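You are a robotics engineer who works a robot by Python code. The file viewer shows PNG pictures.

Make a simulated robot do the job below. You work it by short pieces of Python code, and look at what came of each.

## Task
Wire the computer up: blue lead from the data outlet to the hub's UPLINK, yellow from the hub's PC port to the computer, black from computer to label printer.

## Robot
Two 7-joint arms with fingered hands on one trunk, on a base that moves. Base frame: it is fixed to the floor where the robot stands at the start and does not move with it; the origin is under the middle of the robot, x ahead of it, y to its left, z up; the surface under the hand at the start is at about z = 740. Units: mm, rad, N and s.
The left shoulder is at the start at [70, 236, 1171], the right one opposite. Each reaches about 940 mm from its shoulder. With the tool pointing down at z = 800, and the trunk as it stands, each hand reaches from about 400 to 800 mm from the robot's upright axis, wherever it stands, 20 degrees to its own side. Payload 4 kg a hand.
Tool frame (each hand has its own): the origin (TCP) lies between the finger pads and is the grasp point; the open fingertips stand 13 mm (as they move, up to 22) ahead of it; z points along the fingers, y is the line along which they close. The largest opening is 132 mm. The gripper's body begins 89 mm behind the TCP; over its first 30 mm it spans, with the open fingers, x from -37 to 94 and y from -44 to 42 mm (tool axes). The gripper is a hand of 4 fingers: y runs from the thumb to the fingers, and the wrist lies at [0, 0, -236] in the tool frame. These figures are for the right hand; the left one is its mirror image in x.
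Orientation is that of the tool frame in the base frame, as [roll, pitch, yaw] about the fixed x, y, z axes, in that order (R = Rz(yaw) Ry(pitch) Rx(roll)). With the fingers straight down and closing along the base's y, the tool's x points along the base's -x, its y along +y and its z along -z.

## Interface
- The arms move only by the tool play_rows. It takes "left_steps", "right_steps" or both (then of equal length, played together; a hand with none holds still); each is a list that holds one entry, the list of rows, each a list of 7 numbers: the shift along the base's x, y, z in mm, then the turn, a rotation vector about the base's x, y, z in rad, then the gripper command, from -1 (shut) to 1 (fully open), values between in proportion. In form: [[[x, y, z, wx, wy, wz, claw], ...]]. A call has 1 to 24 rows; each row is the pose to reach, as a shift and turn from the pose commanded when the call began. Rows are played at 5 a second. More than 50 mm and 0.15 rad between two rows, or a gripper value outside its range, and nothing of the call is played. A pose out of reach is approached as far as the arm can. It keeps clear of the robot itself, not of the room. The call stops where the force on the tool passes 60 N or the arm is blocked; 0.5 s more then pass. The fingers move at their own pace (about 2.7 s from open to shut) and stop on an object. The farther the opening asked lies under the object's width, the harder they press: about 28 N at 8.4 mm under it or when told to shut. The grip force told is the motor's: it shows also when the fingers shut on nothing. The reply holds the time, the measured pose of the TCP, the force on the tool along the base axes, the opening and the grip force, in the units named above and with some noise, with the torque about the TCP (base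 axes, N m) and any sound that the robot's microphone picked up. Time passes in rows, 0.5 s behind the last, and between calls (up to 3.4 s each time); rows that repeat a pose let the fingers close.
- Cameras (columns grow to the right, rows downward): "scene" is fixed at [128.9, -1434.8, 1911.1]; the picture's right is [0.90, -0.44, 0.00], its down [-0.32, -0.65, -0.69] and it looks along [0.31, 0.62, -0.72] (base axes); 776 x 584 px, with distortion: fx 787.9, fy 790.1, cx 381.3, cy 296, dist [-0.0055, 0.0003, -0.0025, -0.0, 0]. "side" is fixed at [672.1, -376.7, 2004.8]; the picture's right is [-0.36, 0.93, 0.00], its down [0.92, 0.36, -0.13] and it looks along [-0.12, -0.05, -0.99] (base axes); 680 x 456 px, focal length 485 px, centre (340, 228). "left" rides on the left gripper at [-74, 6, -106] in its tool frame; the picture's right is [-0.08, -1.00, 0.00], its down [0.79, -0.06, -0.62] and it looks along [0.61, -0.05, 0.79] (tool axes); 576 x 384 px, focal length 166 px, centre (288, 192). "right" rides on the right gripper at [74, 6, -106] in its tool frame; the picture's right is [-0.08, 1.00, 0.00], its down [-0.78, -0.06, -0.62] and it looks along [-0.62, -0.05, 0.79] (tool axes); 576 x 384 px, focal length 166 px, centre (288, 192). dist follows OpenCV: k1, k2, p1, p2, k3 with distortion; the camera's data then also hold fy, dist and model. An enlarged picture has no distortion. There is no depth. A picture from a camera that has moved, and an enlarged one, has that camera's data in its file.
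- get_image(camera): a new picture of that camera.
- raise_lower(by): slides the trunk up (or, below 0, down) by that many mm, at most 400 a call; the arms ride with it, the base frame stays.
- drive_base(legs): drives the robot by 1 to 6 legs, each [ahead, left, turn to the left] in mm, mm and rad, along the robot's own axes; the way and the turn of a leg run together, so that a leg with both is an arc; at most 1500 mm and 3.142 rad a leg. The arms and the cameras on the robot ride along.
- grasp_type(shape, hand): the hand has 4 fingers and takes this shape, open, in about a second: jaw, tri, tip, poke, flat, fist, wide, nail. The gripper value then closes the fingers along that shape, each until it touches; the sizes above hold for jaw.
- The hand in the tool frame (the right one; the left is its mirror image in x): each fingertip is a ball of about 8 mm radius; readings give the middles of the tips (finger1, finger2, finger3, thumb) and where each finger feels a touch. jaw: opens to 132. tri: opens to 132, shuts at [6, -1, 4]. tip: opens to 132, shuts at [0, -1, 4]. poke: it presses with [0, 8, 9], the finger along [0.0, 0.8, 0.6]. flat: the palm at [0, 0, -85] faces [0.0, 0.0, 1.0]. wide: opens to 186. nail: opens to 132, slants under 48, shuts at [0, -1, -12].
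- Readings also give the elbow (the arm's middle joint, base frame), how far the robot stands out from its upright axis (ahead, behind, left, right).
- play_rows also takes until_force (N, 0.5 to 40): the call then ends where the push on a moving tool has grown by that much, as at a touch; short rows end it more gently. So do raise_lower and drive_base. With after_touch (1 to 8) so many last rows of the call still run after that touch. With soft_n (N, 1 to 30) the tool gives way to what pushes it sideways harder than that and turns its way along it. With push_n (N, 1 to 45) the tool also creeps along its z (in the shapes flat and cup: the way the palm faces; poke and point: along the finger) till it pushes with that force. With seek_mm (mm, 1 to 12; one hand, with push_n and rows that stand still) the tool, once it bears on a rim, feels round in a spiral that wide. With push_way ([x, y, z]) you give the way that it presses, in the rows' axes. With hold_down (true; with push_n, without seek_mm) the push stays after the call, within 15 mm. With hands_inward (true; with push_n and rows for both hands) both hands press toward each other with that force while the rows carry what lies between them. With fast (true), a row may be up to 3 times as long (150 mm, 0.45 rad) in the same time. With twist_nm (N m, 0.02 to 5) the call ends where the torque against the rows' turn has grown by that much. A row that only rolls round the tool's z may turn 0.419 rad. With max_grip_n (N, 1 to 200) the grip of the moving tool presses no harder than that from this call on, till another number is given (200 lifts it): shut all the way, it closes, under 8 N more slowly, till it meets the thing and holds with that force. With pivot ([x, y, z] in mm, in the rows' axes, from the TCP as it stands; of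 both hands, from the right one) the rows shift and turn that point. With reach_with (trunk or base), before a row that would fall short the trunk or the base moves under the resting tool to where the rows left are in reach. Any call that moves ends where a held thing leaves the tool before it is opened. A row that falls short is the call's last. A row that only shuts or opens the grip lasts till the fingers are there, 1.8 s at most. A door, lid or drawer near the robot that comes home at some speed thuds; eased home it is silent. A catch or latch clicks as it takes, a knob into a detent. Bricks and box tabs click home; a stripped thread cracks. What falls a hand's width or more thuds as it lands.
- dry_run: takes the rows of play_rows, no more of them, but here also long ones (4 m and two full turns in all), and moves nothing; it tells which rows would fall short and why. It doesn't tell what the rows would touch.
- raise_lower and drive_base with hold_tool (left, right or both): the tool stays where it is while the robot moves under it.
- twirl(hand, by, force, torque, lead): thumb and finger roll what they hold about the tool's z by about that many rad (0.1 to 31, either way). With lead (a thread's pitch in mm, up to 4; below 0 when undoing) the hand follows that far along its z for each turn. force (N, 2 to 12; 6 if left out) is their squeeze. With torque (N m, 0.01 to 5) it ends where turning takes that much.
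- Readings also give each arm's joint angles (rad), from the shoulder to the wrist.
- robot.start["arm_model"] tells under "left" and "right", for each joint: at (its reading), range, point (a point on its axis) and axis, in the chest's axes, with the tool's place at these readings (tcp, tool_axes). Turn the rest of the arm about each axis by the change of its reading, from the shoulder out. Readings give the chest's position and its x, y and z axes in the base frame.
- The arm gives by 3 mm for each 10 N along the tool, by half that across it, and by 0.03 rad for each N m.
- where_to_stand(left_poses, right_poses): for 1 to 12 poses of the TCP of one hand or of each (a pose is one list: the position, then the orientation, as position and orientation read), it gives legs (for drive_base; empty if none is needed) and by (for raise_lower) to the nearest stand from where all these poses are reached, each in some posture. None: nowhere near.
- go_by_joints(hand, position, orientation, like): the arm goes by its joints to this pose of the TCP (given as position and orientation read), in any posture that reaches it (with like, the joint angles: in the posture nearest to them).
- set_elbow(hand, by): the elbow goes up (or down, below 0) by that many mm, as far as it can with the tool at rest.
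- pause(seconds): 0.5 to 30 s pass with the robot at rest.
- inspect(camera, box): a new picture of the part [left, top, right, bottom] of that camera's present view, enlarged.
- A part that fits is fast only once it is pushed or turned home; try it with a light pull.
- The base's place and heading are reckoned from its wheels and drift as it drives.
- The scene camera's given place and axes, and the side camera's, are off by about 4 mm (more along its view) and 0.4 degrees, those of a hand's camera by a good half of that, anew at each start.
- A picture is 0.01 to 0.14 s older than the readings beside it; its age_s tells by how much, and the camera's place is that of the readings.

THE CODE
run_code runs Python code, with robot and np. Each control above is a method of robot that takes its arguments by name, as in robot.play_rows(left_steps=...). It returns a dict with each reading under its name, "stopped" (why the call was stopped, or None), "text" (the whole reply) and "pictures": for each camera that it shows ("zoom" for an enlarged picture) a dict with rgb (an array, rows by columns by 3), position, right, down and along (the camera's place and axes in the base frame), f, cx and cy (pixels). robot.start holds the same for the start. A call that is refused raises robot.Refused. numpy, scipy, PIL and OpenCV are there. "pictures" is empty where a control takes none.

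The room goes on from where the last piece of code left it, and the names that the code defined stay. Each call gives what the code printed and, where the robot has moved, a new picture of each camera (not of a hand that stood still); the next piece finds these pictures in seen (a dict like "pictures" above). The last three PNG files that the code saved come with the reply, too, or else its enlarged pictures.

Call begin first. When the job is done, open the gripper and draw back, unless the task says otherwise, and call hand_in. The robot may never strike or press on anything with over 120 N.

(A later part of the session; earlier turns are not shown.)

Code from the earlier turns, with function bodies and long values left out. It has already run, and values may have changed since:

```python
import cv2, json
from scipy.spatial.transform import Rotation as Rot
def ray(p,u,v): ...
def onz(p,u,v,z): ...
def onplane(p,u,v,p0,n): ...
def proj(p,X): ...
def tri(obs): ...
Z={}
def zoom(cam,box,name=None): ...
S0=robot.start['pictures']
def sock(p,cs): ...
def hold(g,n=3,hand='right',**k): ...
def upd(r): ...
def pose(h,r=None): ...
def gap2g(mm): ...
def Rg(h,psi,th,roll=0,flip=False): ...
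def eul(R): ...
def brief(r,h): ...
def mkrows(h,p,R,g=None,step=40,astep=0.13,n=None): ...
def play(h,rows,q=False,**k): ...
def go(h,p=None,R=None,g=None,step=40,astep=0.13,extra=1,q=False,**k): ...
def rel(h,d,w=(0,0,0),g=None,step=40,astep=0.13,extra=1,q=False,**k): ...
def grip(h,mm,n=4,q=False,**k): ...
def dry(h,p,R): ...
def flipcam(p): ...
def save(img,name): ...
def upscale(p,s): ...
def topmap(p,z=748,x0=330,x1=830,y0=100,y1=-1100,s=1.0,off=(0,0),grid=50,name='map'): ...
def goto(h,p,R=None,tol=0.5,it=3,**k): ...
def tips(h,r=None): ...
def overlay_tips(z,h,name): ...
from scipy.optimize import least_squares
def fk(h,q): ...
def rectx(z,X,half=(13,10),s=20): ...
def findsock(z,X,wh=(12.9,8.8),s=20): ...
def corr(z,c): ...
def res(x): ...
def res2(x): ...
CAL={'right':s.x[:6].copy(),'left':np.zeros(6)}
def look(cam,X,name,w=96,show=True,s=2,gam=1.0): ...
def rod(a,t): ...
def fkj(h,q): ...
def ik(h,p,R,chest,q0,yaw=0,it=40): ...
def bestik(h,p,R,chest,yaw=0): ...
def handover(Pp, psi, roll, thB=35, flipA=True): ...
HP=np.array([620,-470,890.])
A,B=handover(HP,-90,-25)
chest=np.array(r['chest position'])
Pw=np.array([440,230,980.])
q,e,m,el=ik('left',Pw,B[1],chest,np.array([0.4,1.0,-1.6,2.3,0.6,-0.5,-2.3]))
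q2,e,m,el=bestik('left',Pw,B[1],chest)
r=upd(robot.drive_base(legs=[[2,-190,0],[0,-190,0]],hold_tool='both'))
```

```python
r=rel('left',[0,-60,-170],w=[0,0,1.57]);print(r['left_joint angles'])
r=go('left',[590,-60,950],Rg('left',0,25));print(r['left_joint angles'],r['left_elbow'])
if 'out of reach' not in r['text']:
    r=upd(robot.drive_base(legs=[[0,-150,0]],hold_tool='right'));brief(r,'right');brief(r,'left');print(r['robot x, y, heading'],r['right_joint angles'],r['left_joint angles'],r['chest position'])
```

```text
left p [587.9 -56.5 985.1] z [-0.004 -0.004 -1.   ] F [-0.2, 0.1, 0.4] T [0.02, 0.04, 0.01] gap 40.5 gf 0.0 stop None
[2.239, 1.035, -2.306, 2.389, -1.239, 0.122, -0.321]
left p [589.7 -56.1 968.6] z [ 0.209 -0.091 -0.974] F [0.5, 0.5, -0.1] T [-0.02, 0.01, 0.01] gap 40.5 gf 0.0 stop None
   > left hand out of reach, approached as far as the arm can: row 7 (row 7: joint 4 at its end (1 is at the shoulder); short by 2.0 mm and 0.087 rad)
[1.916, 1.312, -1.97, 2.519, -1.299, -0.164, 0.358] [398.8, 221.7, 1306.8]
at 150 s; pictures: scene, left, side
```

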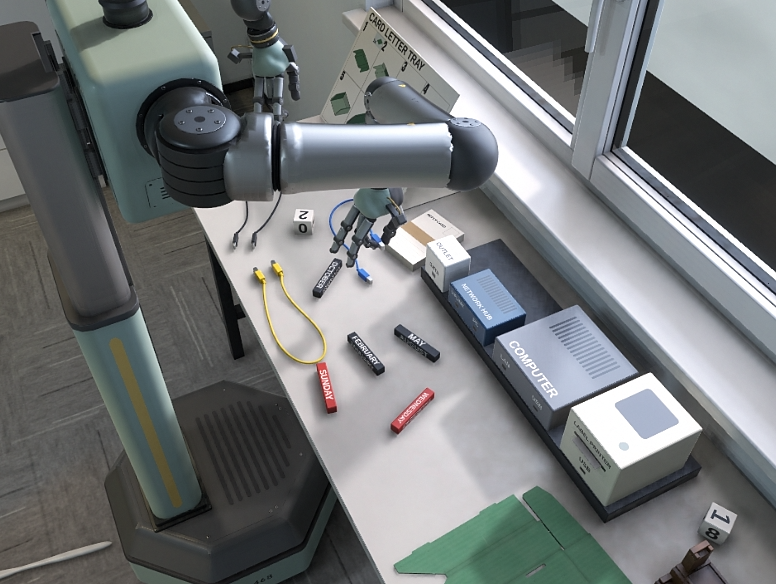

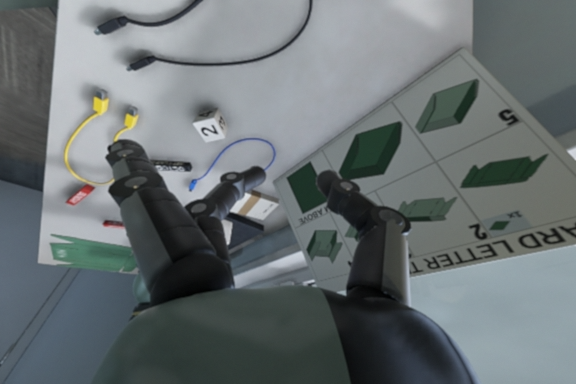

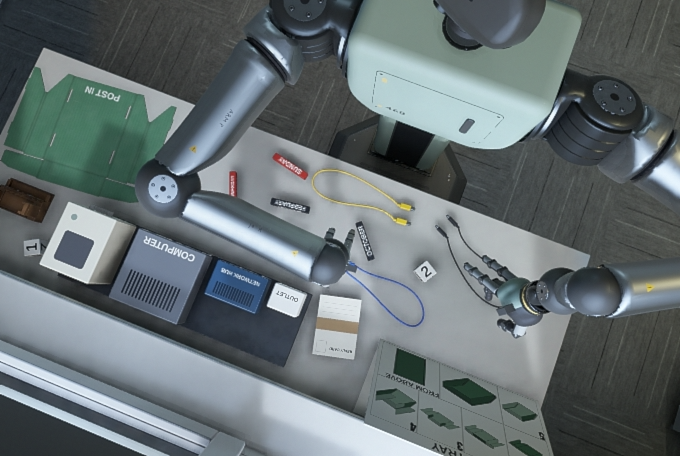

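```python
HP=np.array([630,-460,890.]);A,B=handover(HP,-90,-25)
r=go('right',A[0],A[1],step=12,astep=0.06);print(r['right_joint angles'])
r=rel('left',[30,0,-50])
r=upd(robot.drive_base(legs=[[0,-140,0]],hold_tool='right'));brief(r,'right');brief(r,'left');print(r['robot x, y, heading'],r['right_joint angles'],r['left_joint angles'],r['chest position'])
```

```text
right p [ 630.7 -455.8  895. ] z [-0.424 -0.001 -0.906] F [0.8, -0.1, 0.0] T [0.01, -0.02, -0.02] gap 8.9 gf 9.3 stop None
[1.707, 0.37, -2.068, 1.688, -1.237, 0.492, -0.3]
left p [618.7 -56.1 918.8] z [ 0.207 -0.09  -0.974] F [-0.1, 0.1, 0.1] T [-0.01, 0.0, -0.06] gap 40.5 gf 0.0 stop None
right p [ 632.2 -454.3  894.6] z [-0.424  0.    -0.906] F [0.0, 0.0, -0.1] T [0.01, -0.02, -0.01] gap 8.9 gf 10.4 stop None
left p [ 620.  -193.6  918.9] z [ 0.207 -0.09  -0.974] F [-0.3, -0.3, 0.8] T [-0.02, 0.0, 0.0] gap 40.5 gf 0.1 stop None
[215.6, -483.5, 0.002] [1.639, 0.028, -1.976, 1.429, -1.258, 0.55, -0.183] [1.768, 1.246, -2.012, 2.365, -1.162, -0.278, 0.234] [221.0, -480.0, 1280.0]
at 158 s; pictures: scene, right, left, side
```

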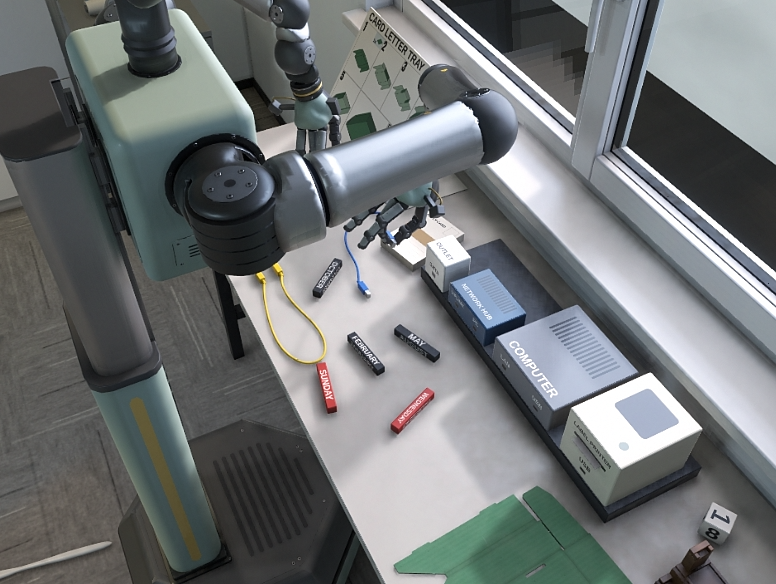

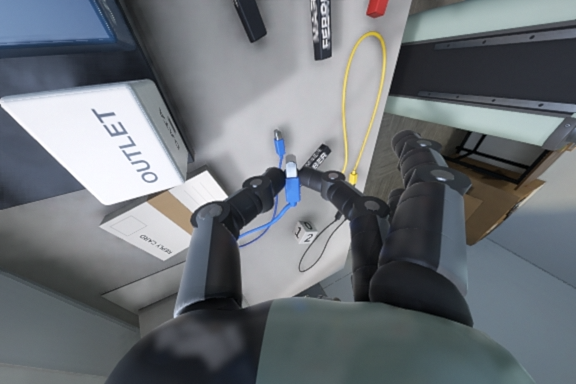

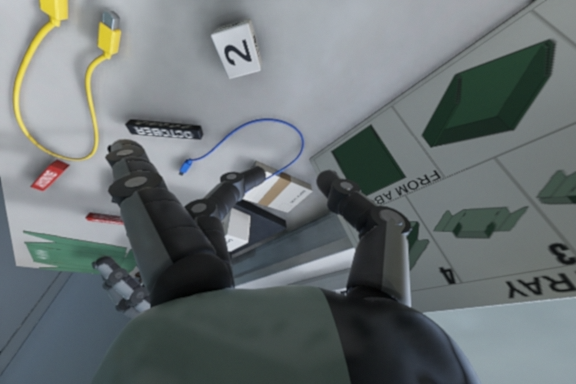

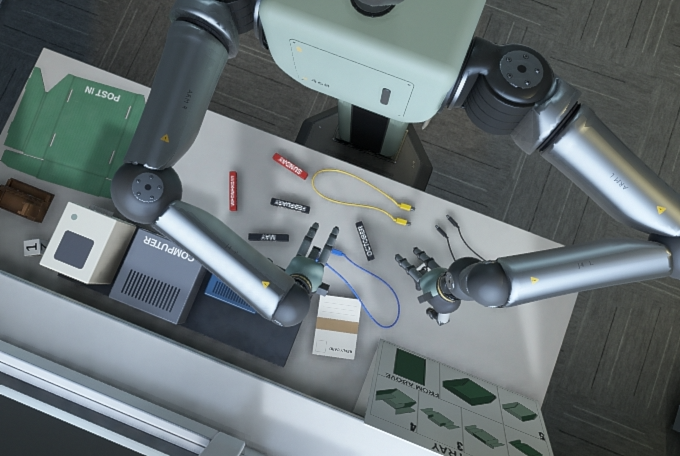

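```python
pre=B[0]+np.array([-40,130,25])
print(B,pre)
print(ik('left',pre,B[1],np.array(r['chest position']),np.array([0.4,1.0,-1.6,2.3,0.6,-0.5,-2.3])))
print(ik('left',B[0],B[1],np.array(r['chest position']),np.array([0.4,1.0,-1.6,2.3,0.6,-0.5,-2.3])))
dry('left',pre,B[1])
pre2=B[0]+np.array([-10,110,0]);dry('left',pre2,B[1])
```

```text
(array([ 627.03 , -437.706,  891.385]), array([[-0.52 , -0.423,  0.742],
       [-0.819, -0.   , -0.574],
       [ 0.242, -0.906, -0.346]])) [ 587.03  -307.706  916.385]
(array([ 0.109,  1.401, -1.418,  2.388,  0.665, -0.114, -2.282]), np.float64(3.06111178766429e-13), np.float64(0.12516599308760856), array([ 302.648,   94.43 , 1191.508]))
(array([ 0.272,  0.942, -1.485,  2.265,  0.651, -0.424, -2.443]), np.float64(1.7053025658242404e-13), np.float64(0.2479683012516687), array([ 352.789,   19.535, 1059.289]))
left hand would fall short: row 3, 4, 5, 6, 7, 8 (row 3: joint 4 at its end (1 is at the shoulder); short by 17.0 mm and 0.209 rad; another posture of the arm reaches the last pose; with reach_with the robot looks for a place from which the rows are in reach)
left fingertips at the last pose, as now bent (base frame): [[546.0, -282.0, 822.0], [580.0, -312.0, 889.0], [523.0, -320.0, 833.0], [603.0, -310.0, 943.0]]
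left hand would fall short: row 3 (row 3: joint 4 at its end (1 is at the shoulder); short by 4.0 mm and 0.052 rad; another posture of the arm reaches the last pose; with reach_with the robot looks for a place from which the rows are in reach)
left fingertips at the last pose, as now bent (base frame): [[576.0, -302.0, 797.0], [610.0, -332.0, 864.0], [553.0, -340.0, 808.0], [633.0, -330.0, 918.0]]
at 158 s; pictures: scene, side
```

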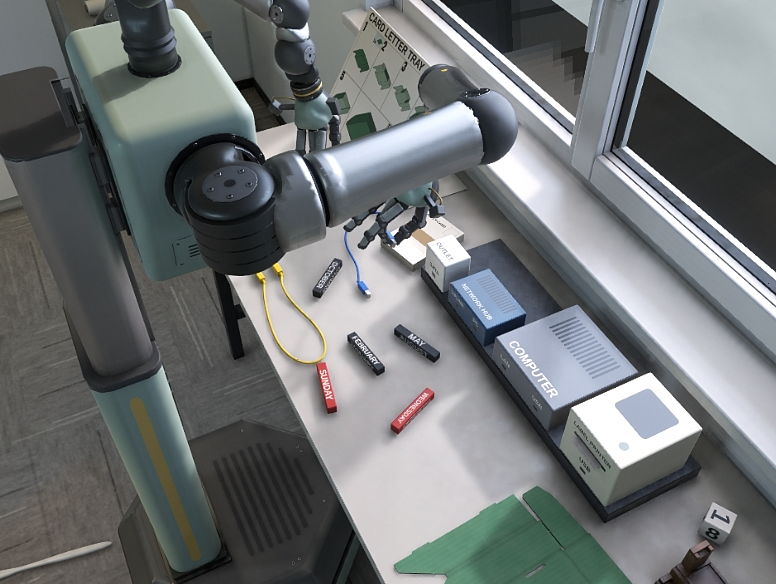

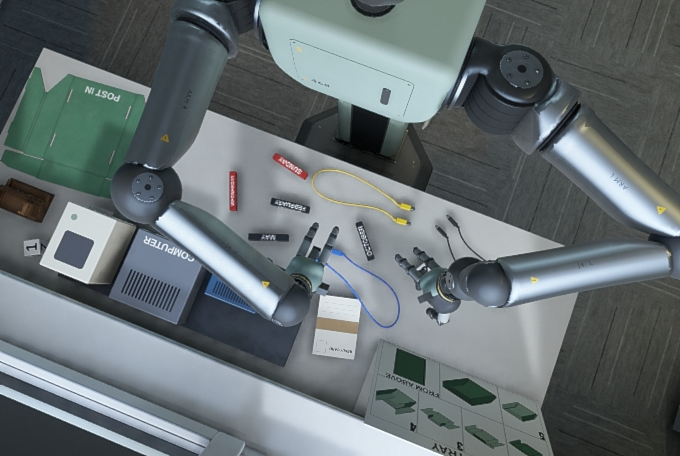

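```python
r=upd(robot.raise_lower(by=70,hold_tool='both'));brief(r,'right');brief(r,'left');print(r['right_joint angles'],r['left_joint angles'],r['chest position'])
pre=B[0]+np.array([-35,120,20])
dry('left',pre,B[1])
```

```text
right p [ 632.4 -456.   894.8] z [-0.424  0.    -0.906] F [0.0, 0.5, 0.5] T [-0.03, 0.01, 0.02] gap 8.9 gf 10.4 stop None
left p [ 619.9 -193.8  918.6] z [ 0.206 -0.09  -0.974] F [-0.1, 0.0, -0.1] T [0.03, -0.01, 0.01] gap 40.5 gf 0.1 stop None
[1.515, -0.023, -2.063, 1.304, -1.182, 0.494, -0.241] [1.588, 1.197, -2.086, 2.25, -0.958, -0.421, 0.098] [220.7, -479.8, 1351.1]
every row is in reach
left fingertips at the last pose, as now bent (base frame): [[551.0, -293.0, 817.0], [585.0, -322.0, 885.0], [528.0, -330.0, 829.0], [608.0, -320.0, 938.0]]
at 160 s; pictures: scene, side
```

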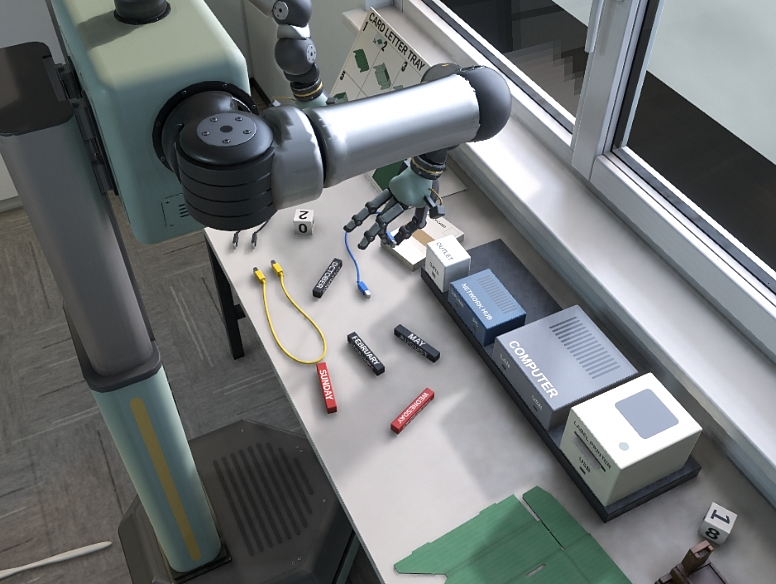

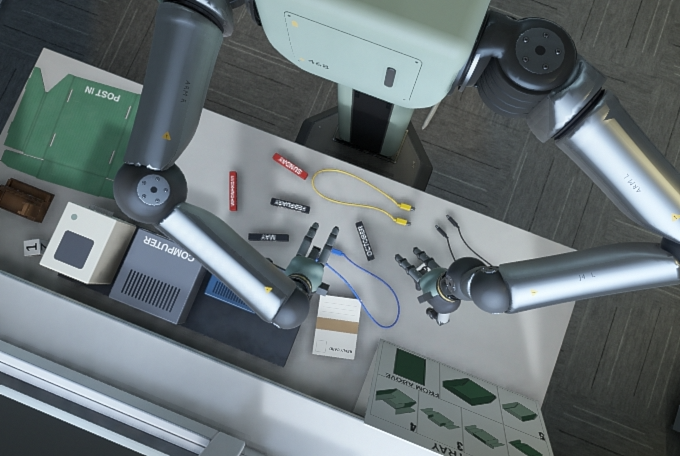

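```python
r=go('left',pre,B[1],g=gap2g(36),astep=0.1,extra=3);print(r['left_joint angles'],r['left_elbow'])
pA,RA=pose('right')
look('left',pA,'f1',w=120);look('right',pA,'f2',w=96);
```

```text
left p [ 591.6 -318.7  912.3] z [ 0.743 -0.574 -0.344] F [0.04, -0.57, -0.46] T [-0.01, 0.0, 0.02] gap 36.4 gf 0.0 stop None
[0.651, 1.176, -2.121, 2.149, 0.918, -0.094, -2.218] [370.4, 65.6, 1215.4]
at 163 s; pictures: scene, left, side, v027_f1.png, v028_f2.png
```

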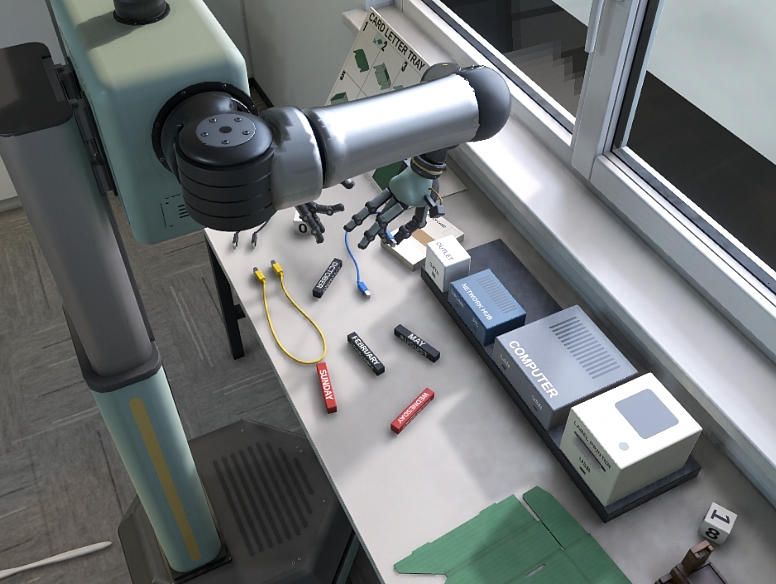

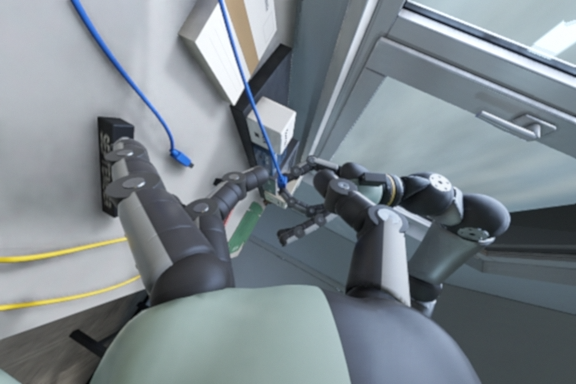

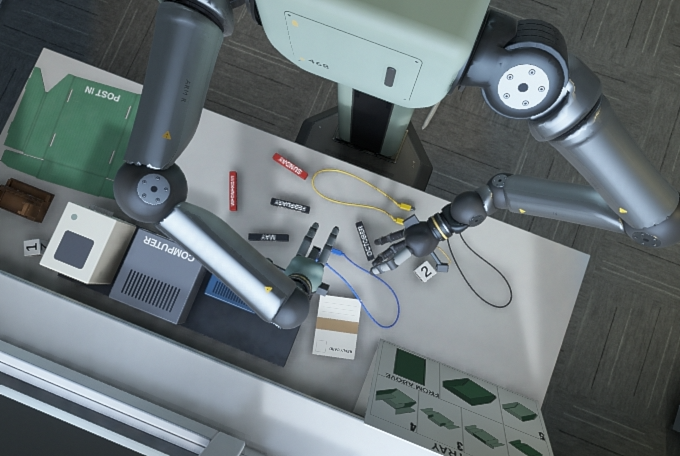

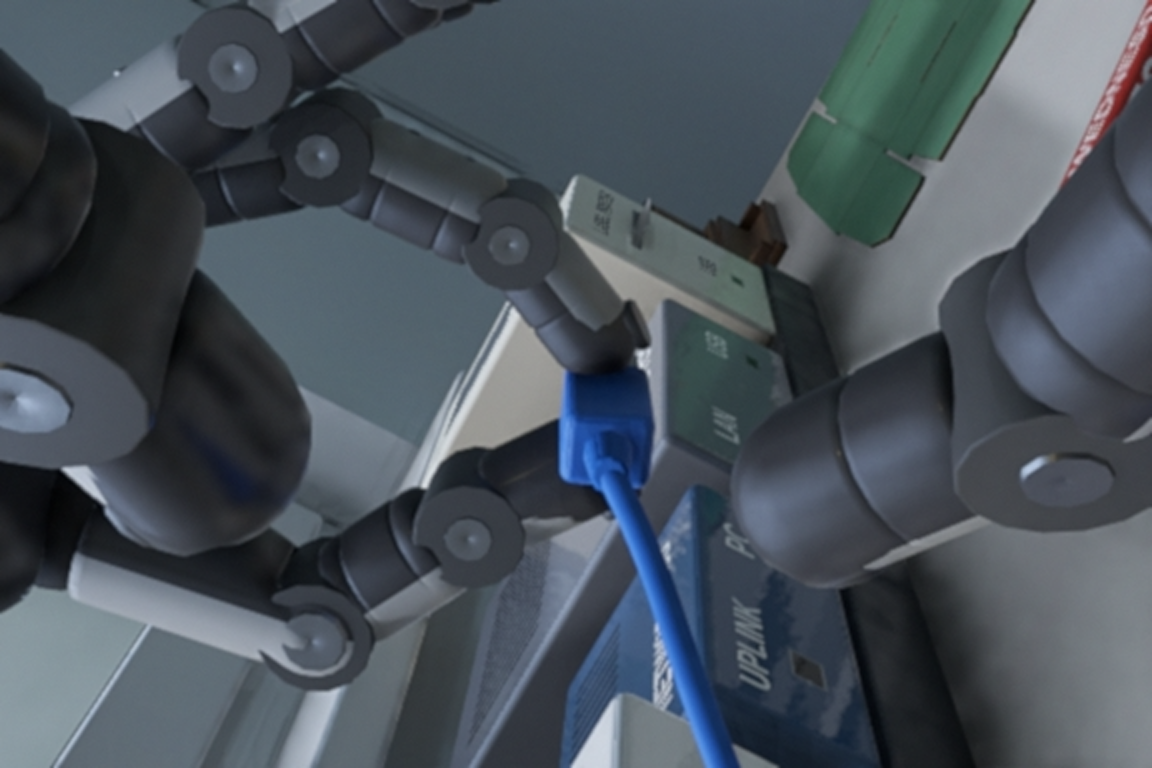

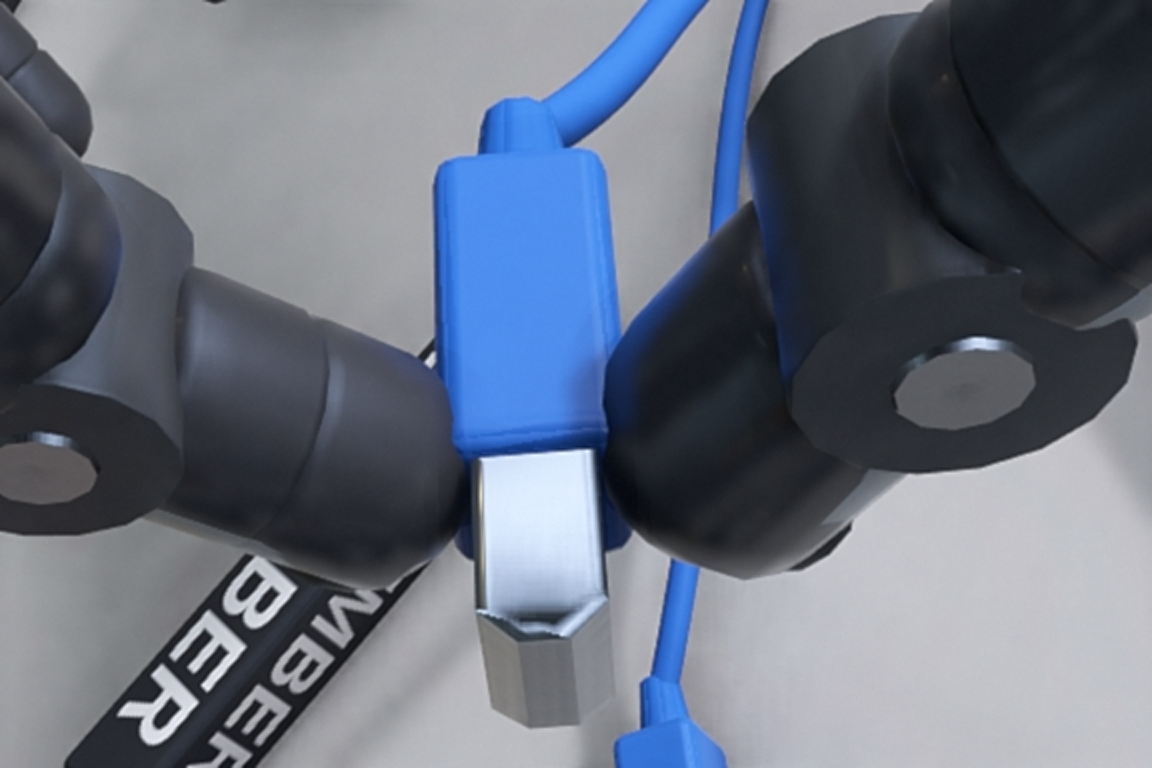

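```python
DIM={'rj':dict(L=26,W=7.5,T=6,Ls=11.3,Ln=14,w=5.85,t=4,wt=4.4,tt=1.5),'usb':dict(L=26,W=8,T=4.5,Ls=10,Ln=12,w=6,t=2.25,wt=4.5,tt=0.8)}
def wire(D):
    E=[];sg=[(1,1),(1,-1),(-1,-1),(-1,1)]
    def ring(u,w,t): return [np.array([u,a*w,b*t],float) for a,b in sg]
    for rs in ([ring(-D['L'],D['W'],D['T']),ring(0,D['W'],D['T'])],[ring(0,D['w'],D['t']),ring(D['Ls'],D['w'],D['t']),ring(D['Ln'],D['wt'],D['tt'])]):
        for j,r_ in enumerate(rs):
            for i in range(4):
                E.append((r_[i],r_[(i+1)%4]))
                if j: E.append((r_[i],rs[j-1][i]))
    return E
def draw(z,P,R,kind='rj',name='fit',extra=None,hands=()):
    im=z['rgb'].copy()
    for a,b in wire(DIM[kind])+(extra or []):
        p,q=proj(z,P+R@a),proj(z,P+R@b);cv2.line(im,tuple((p*16).astype(int)),tuple((q*16).astype(int)),(255,40,40),1,cv2.LINE_AA,4)
    for h in hands:
        for t in tips(h,z['st']):
            u,v=proj(z,t);rad=8*z['f']/((t-z['position'])@z['along'])
            if rad>0 and abs(u)<5000 and abs(v)<5000: cv2.circle(im,(int(u),int(v)),int(rad),(255,255,0),1)
    if name: save(im,name)
    return im
def fitplug(obs,P0,R0,sp=3,sr=0.2,extra=None):
    sp=np.ones(3)*sp;sr=np.ones(3)*sr
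    def f(x):
        R=R0@Rot.from_rotvec(x[3:]).as_matrix();P=P0+R0@x[:3];out=[]
        for z,X,uv in obs:
            o,d=ray(z,*uv);e=P+R@np.array(X,float)-o;out+=list((e-d*(e@d))/0.2)
        if extra: out+=list(extra(P,R))
        return np.r_[out,x[:3]/sp,x[3:]/sr]
    s=least_squares(f,np.zeros(6),x_scale=[1,1,1,.03,.03,.03])
    print('fit rms mm',0.2*np.sqrt(np.mean(s.fun[:3*len(obs)]**2)*1.5).round(2),'shift',s.x[:3],'turn deg',np.degrees(s.x[3:]))
    return P0+R0@s.x[:3],R0@Rot.from_rotvec(s.x[3:]).as_matrix()
z=Z['f2']
u0=RA[:,0];t0=RA[:,1];R0=np.column_stack([u0,np.cross(t0,u0),t0]);P0=pA+4.5*u0+8*RA[:,2]
obs=[(z,(0,-5.85,4),(474,459)),(z,(0,-5.85,-4),(595,450)),(z,(11.3,-5.85,4),(476,611)),(z,(11.3,-5.85,-4),(608,598)),(z,(14,-4.4,1.5),(523,641)),(z,(14,-4.4,-1.5),(570,637)),(z,(14,4.4,1.5),(529,728)),(z,(14,4.4,-1.5),(579,724)),(z,(11.3,5.85,4),(489,707)),(z,(-25.6,-7.1,5.6),(436,166)),(z,(-25.6,-7.1,-5.6),(600,152))]
PP,RP=fitplug(obs,P0,R0,sp=[2,2,1]);print(PP,RP)
draw(z,PP,RP,hands=['right']);draw(Z['f1'],PP,RP,hands=['right','left']);
```

```text
fit rms mm 0.626 shift [-2.281 -4.001  1.161] turn deg [  1.084  -0.116 -70.693]
[ 625.158 -457.916  885.324] [[-0.393  0.124 -0.911]
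 [-0.331 -0.944  0.014]
 [-0.858  0.307  0.412]]
at 163 s; pictures: v029_fit.png, v030_fit.png
```

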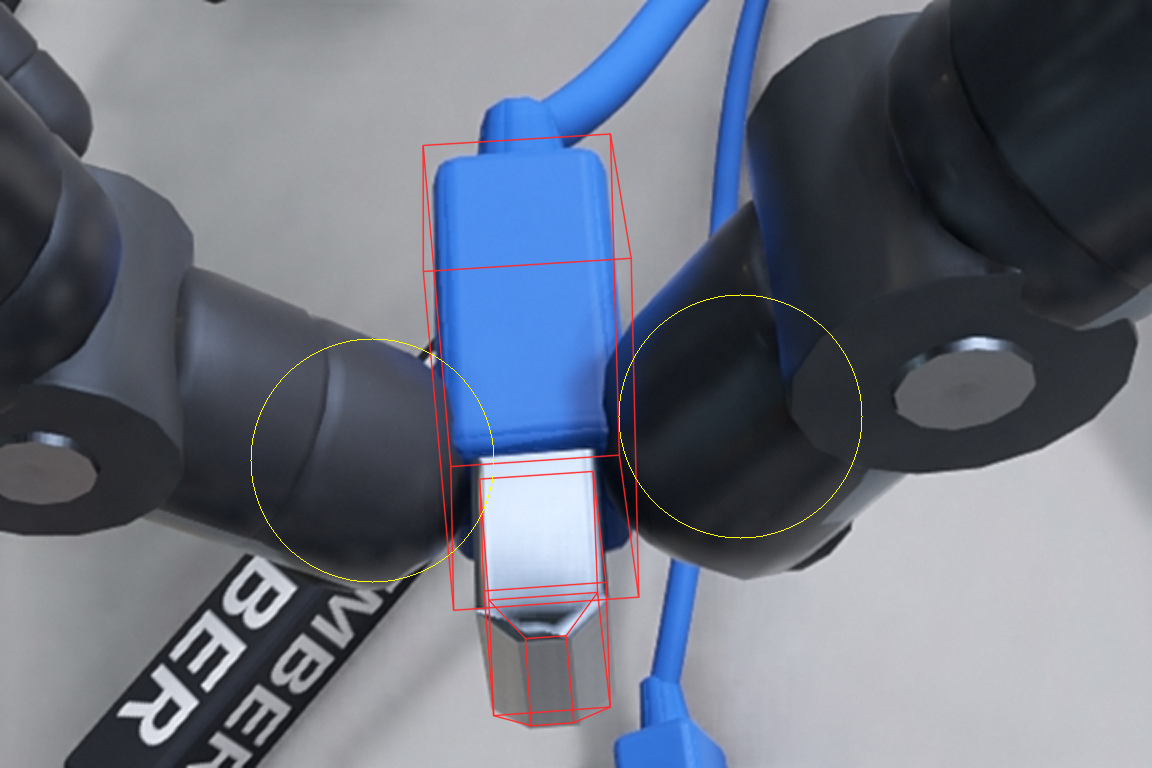

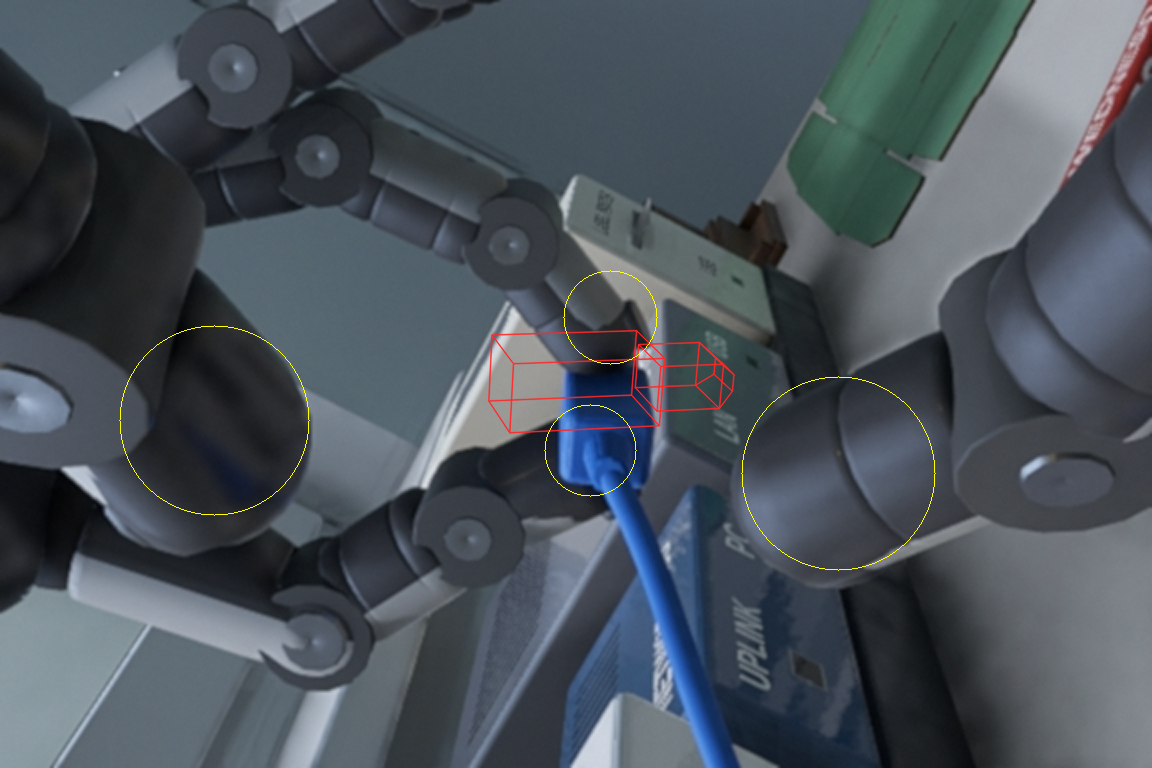

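```python
obs=[(z_,(X[0],-X[1],X[2]),uv) for z_,X,uv in obs]
PP,RP=fitplug(obs,P0,R0,sp=[2,2,1]);print(PP,RP)
draw(z,PP,RP,hands=['right']);
```

```text
fit rms mm 0.272 shift [-1.572  0.212  1.195] turn deg [ 2.455 -1.436  5.324]
[ 626.911 -458.625  889.155] [[ 0.012  0.384 -0.923]
 [-0.995  0.093  0.025]
 [ 0.096  0.919  0.383]]
at 163 s; pictures: v031_fit.png
```

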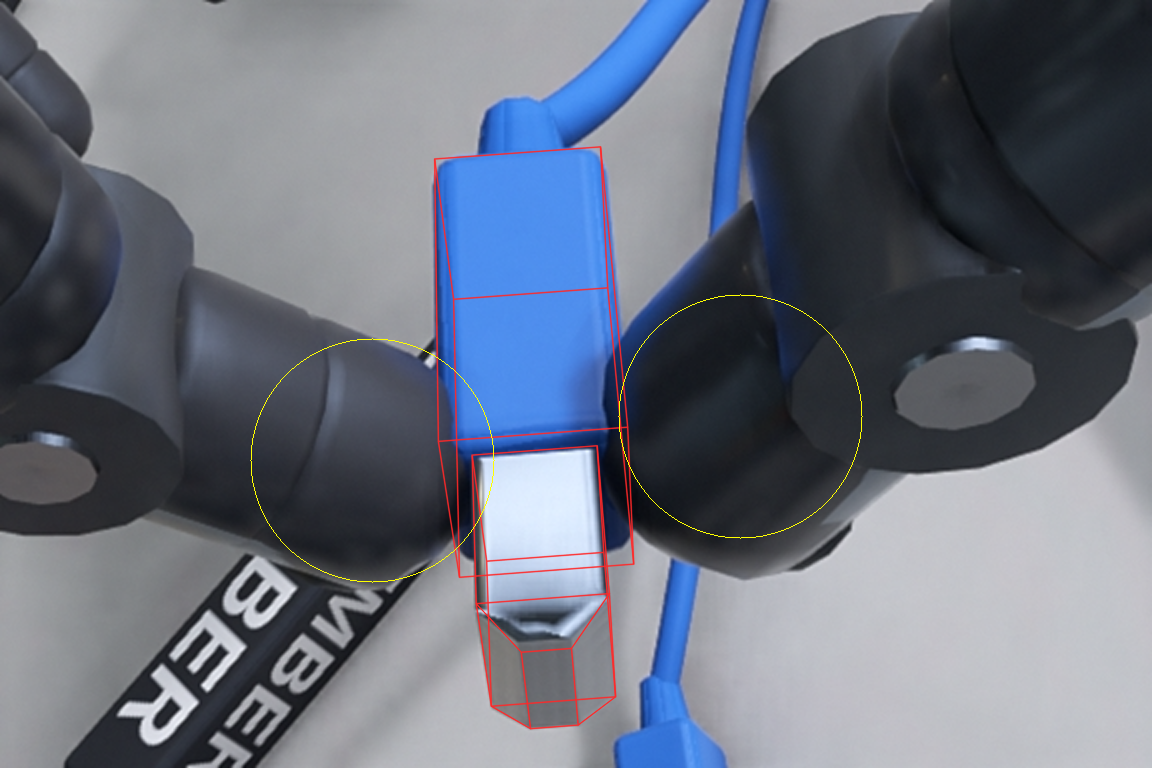

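```python
DIM['rj']['wt']=5.0
CAL['left']=np.array([0.45,-0.3,0,0,np.radians(0.2),0])
def Bpose(PP,RP,th=35,ub=-19):
    u,w,t=RP.T;th=np.radians(th);zb=np.sin(th)*u-np.cos(th)*t;xb=np.cos(th)*u+np.sin(th)*t
    return PP+ub*u-4.2*zb,np.column_stack([xb,np.cross(zb,xb),zb])
pB,RB=Bpose(PP,RP)
dry('left',pB,RB)
r=go('left',pB-40*RB[:,2]-25*RP[:,0],RB,step=15,until_force=4)
r=goto('left',pB-25*RB[:,2],RB,step=8,until_force=4);print(r['left_joint angles'],r.get('left_touch'),r.get('right_touch'))
z=look('left',PP,'f3',w=120,show=False);draw(z,PP,RP,hands=['left','right'])
z=look('right',PP-15*RP[:,0],'f4',w=140,show=False);draw(z,PP,RP,hands=['left','right']);
```

```text
every row is in reach
left fingertips at the last pose, as now bent (base frame): [[588.0, -421.0, 790.0], [619.0, -442.0, 863.0], [569.0, -460.0, 807.0], [637.0, -436.0, 912.0]]
left p [ 594.7 -387.9  895.4] z [ 0.762 -0.595 -0.258] F [0.0, -0.4, 0.2] T [-0.04, 0.03, 0.0] gap 36.4 gf 0.1 stop None
left p [ 604.8 -422.7  895.2] z [ 0.762 -0.595 -0.257] F [-0.47, -0.08, 0.09] T [-0.02, -0.01, 0.0] gap 36.4 gf 0.0 stop None
[0.546, 0.85, -2.035, 2.011, 1.04, -0.188, -2.271] None [None, [0.2, 6.9, 5.4], None, [0.7, -5.2, 2.5]]
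at 171 s; pictures: scene, left, side, v032_fit.png, v033_fit.png
```

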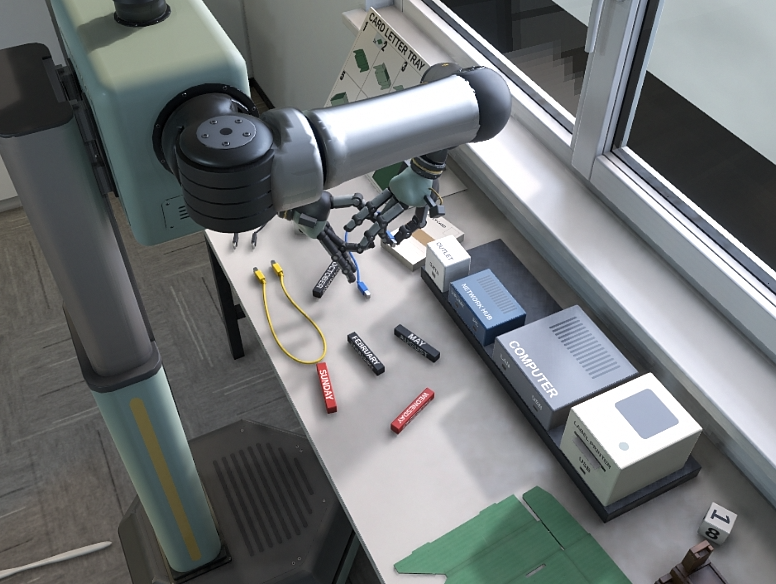

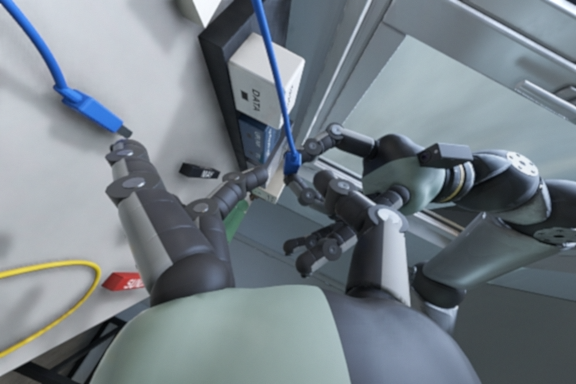

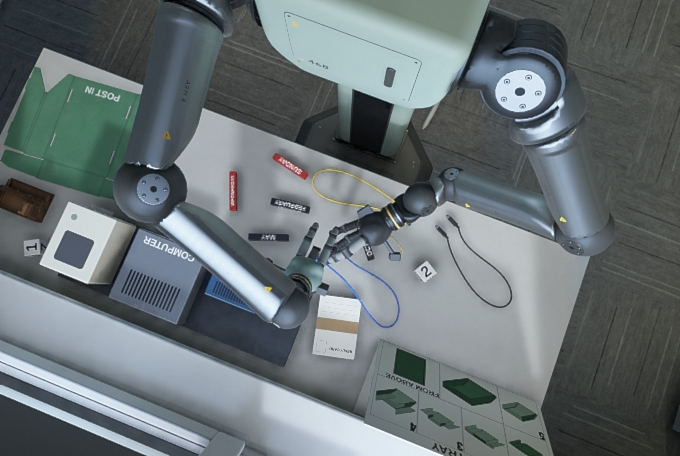

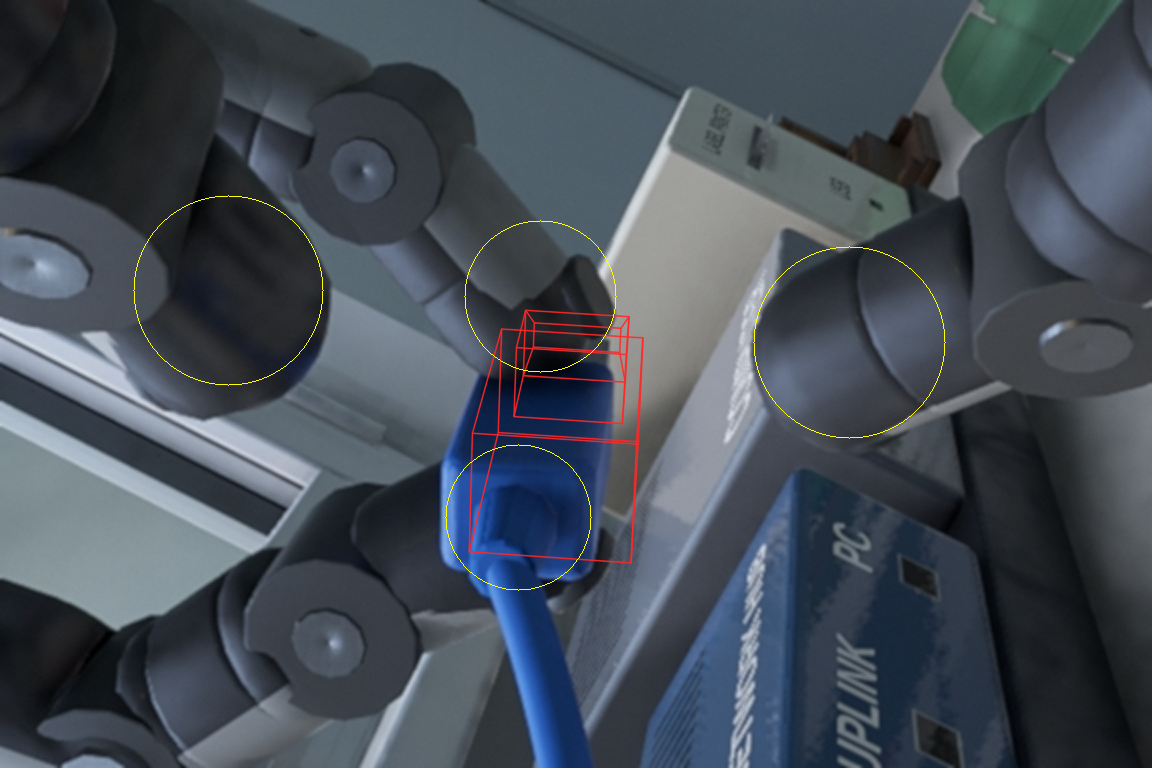

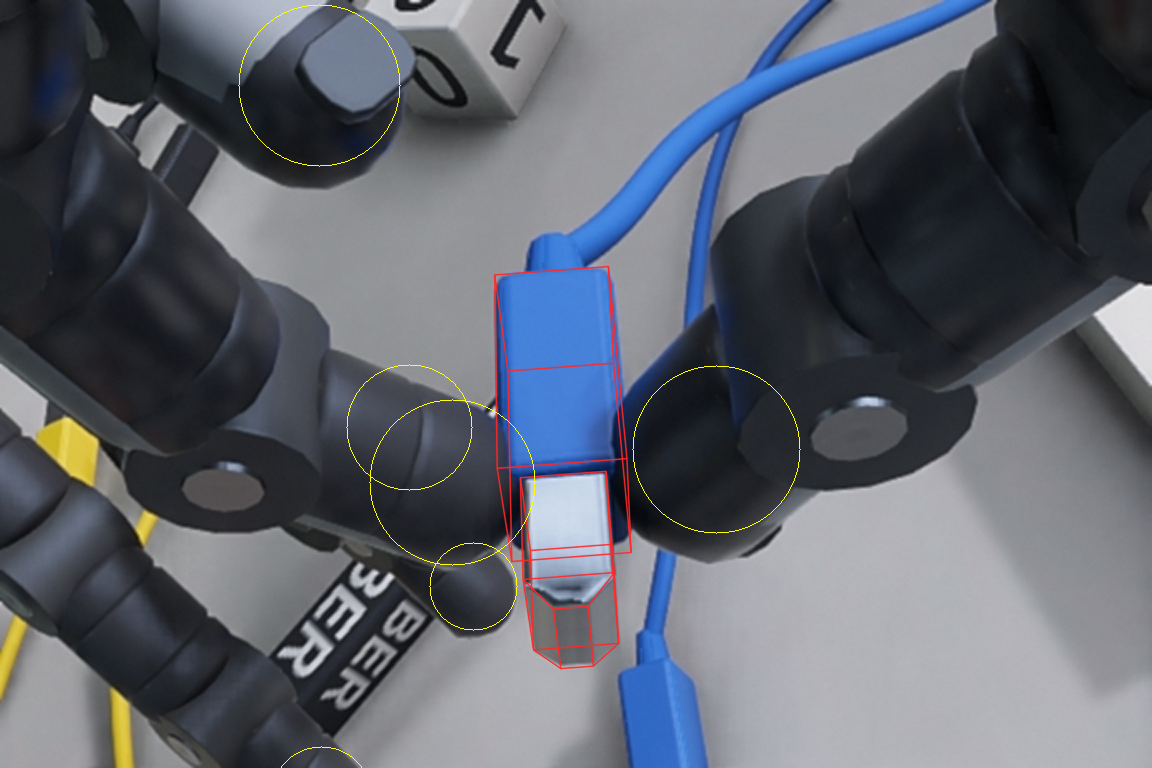

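```python
PPl=PP+2.6*RP[:,1]-1.0*RP[:,2]
pB,RB=Bpose(PPl,RP)
r=goto('left',pB,RB,step=4,until_force=3);print(r.get('left_touch'),r.get('right_touch'))
z=look('left',PP,'f5',w=110,show=False);draw(z,PPl,RP,hands=['left'])
z=look('right',PP-15*RP[:,0],'f6',w=120,show=False);draw(z,PP,RP,hands=['left','right']);
```

```text
left p [ 625.5 -436.   890.6] z [ 0.765 -0.592 -0.256] F [-0.05, -0.3, -0.05] T [0.01, -0.01, 0.0] gap 36.4 gf 0.0 stop None
None [None, [-1.2, 7.4, 4.8], None, [-0.7, -4.8, 2.7]]
at 175 s; pictures: scene, left, side, v034_fit.png, v035_fit.png
```

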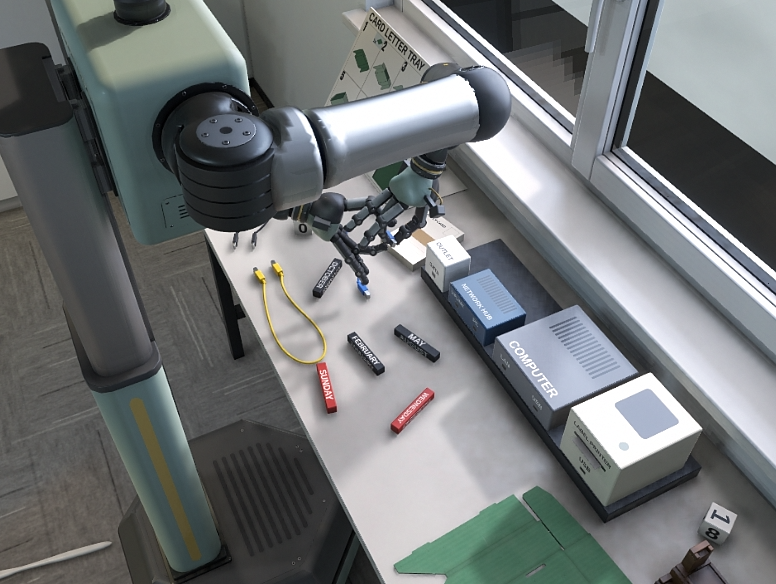

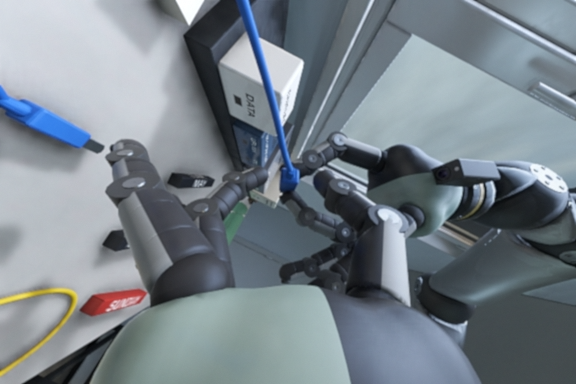

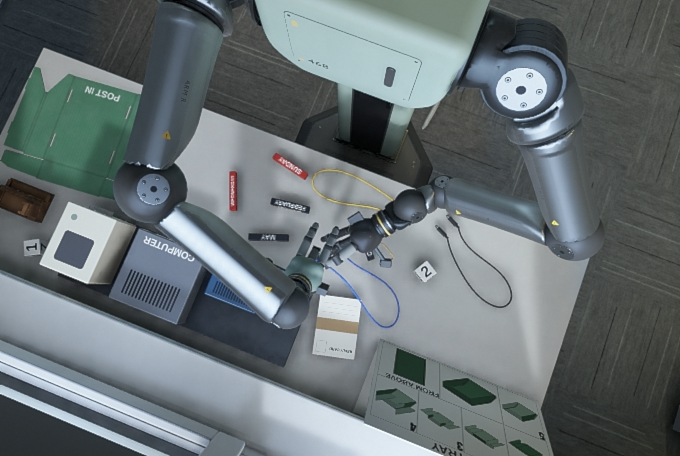

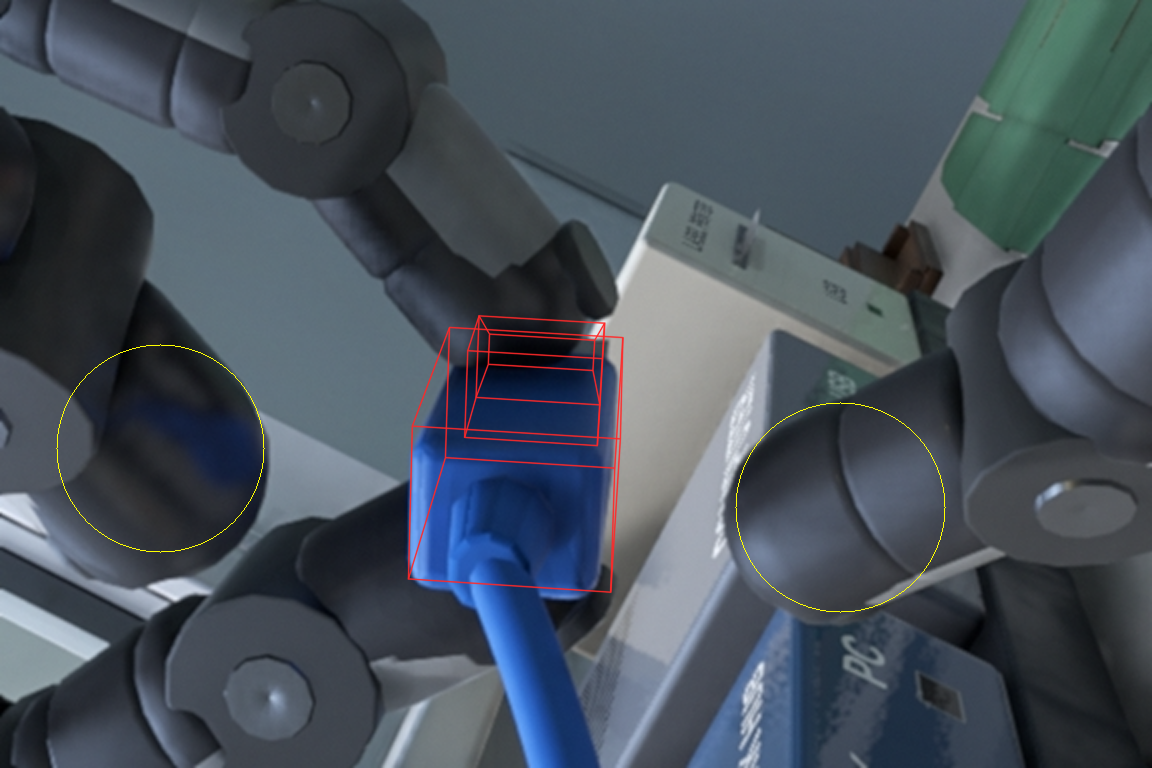

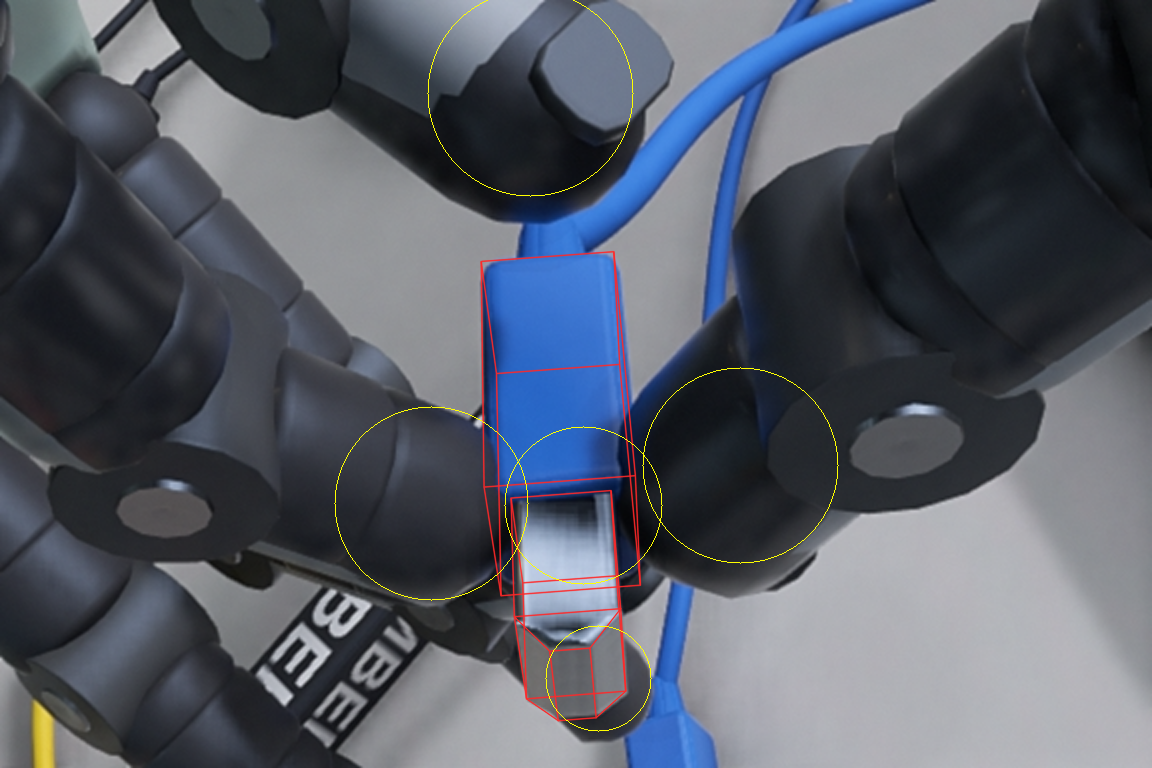

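```python
r=grip('left',19,n=4,q=True)
r=grip('left',6,n=8,max_grip_n=8);print(r.get('left_touch'),r.get('right_touch'),r['left_fingertips'],r['right_mean force'])
z=look('left',PP,'f7',w=110,s=1);z=look('right',PP-15*RP[:,0],'f8',w=120,s=1)
```

```text
left p [ 625.7 -436.   890.3] z [ 0.765 -0.592 -0.256] F [0.29, -0.52, -0.11] T [0.03, -0.01, -0.04] gap 12.0 gf 8.3 stop None
[None, [-0.2, 8.1, 4.7], None, [-0.1, -7.2, 3.0]] [None, [0.2, 6.3, 4.5], None, [-0.5, -4.7, 3.8]] [[-22.9, 76.4, 3.3], [-0.1, 13.0, 4.9], [23.1, 83.3, 1.9], [0.2, -14.4, 3.5]] [0.02, 0.29, 0.69]
at 180 s; pictures: scene, left, side, v036_f7.png, v037_f8.png
```

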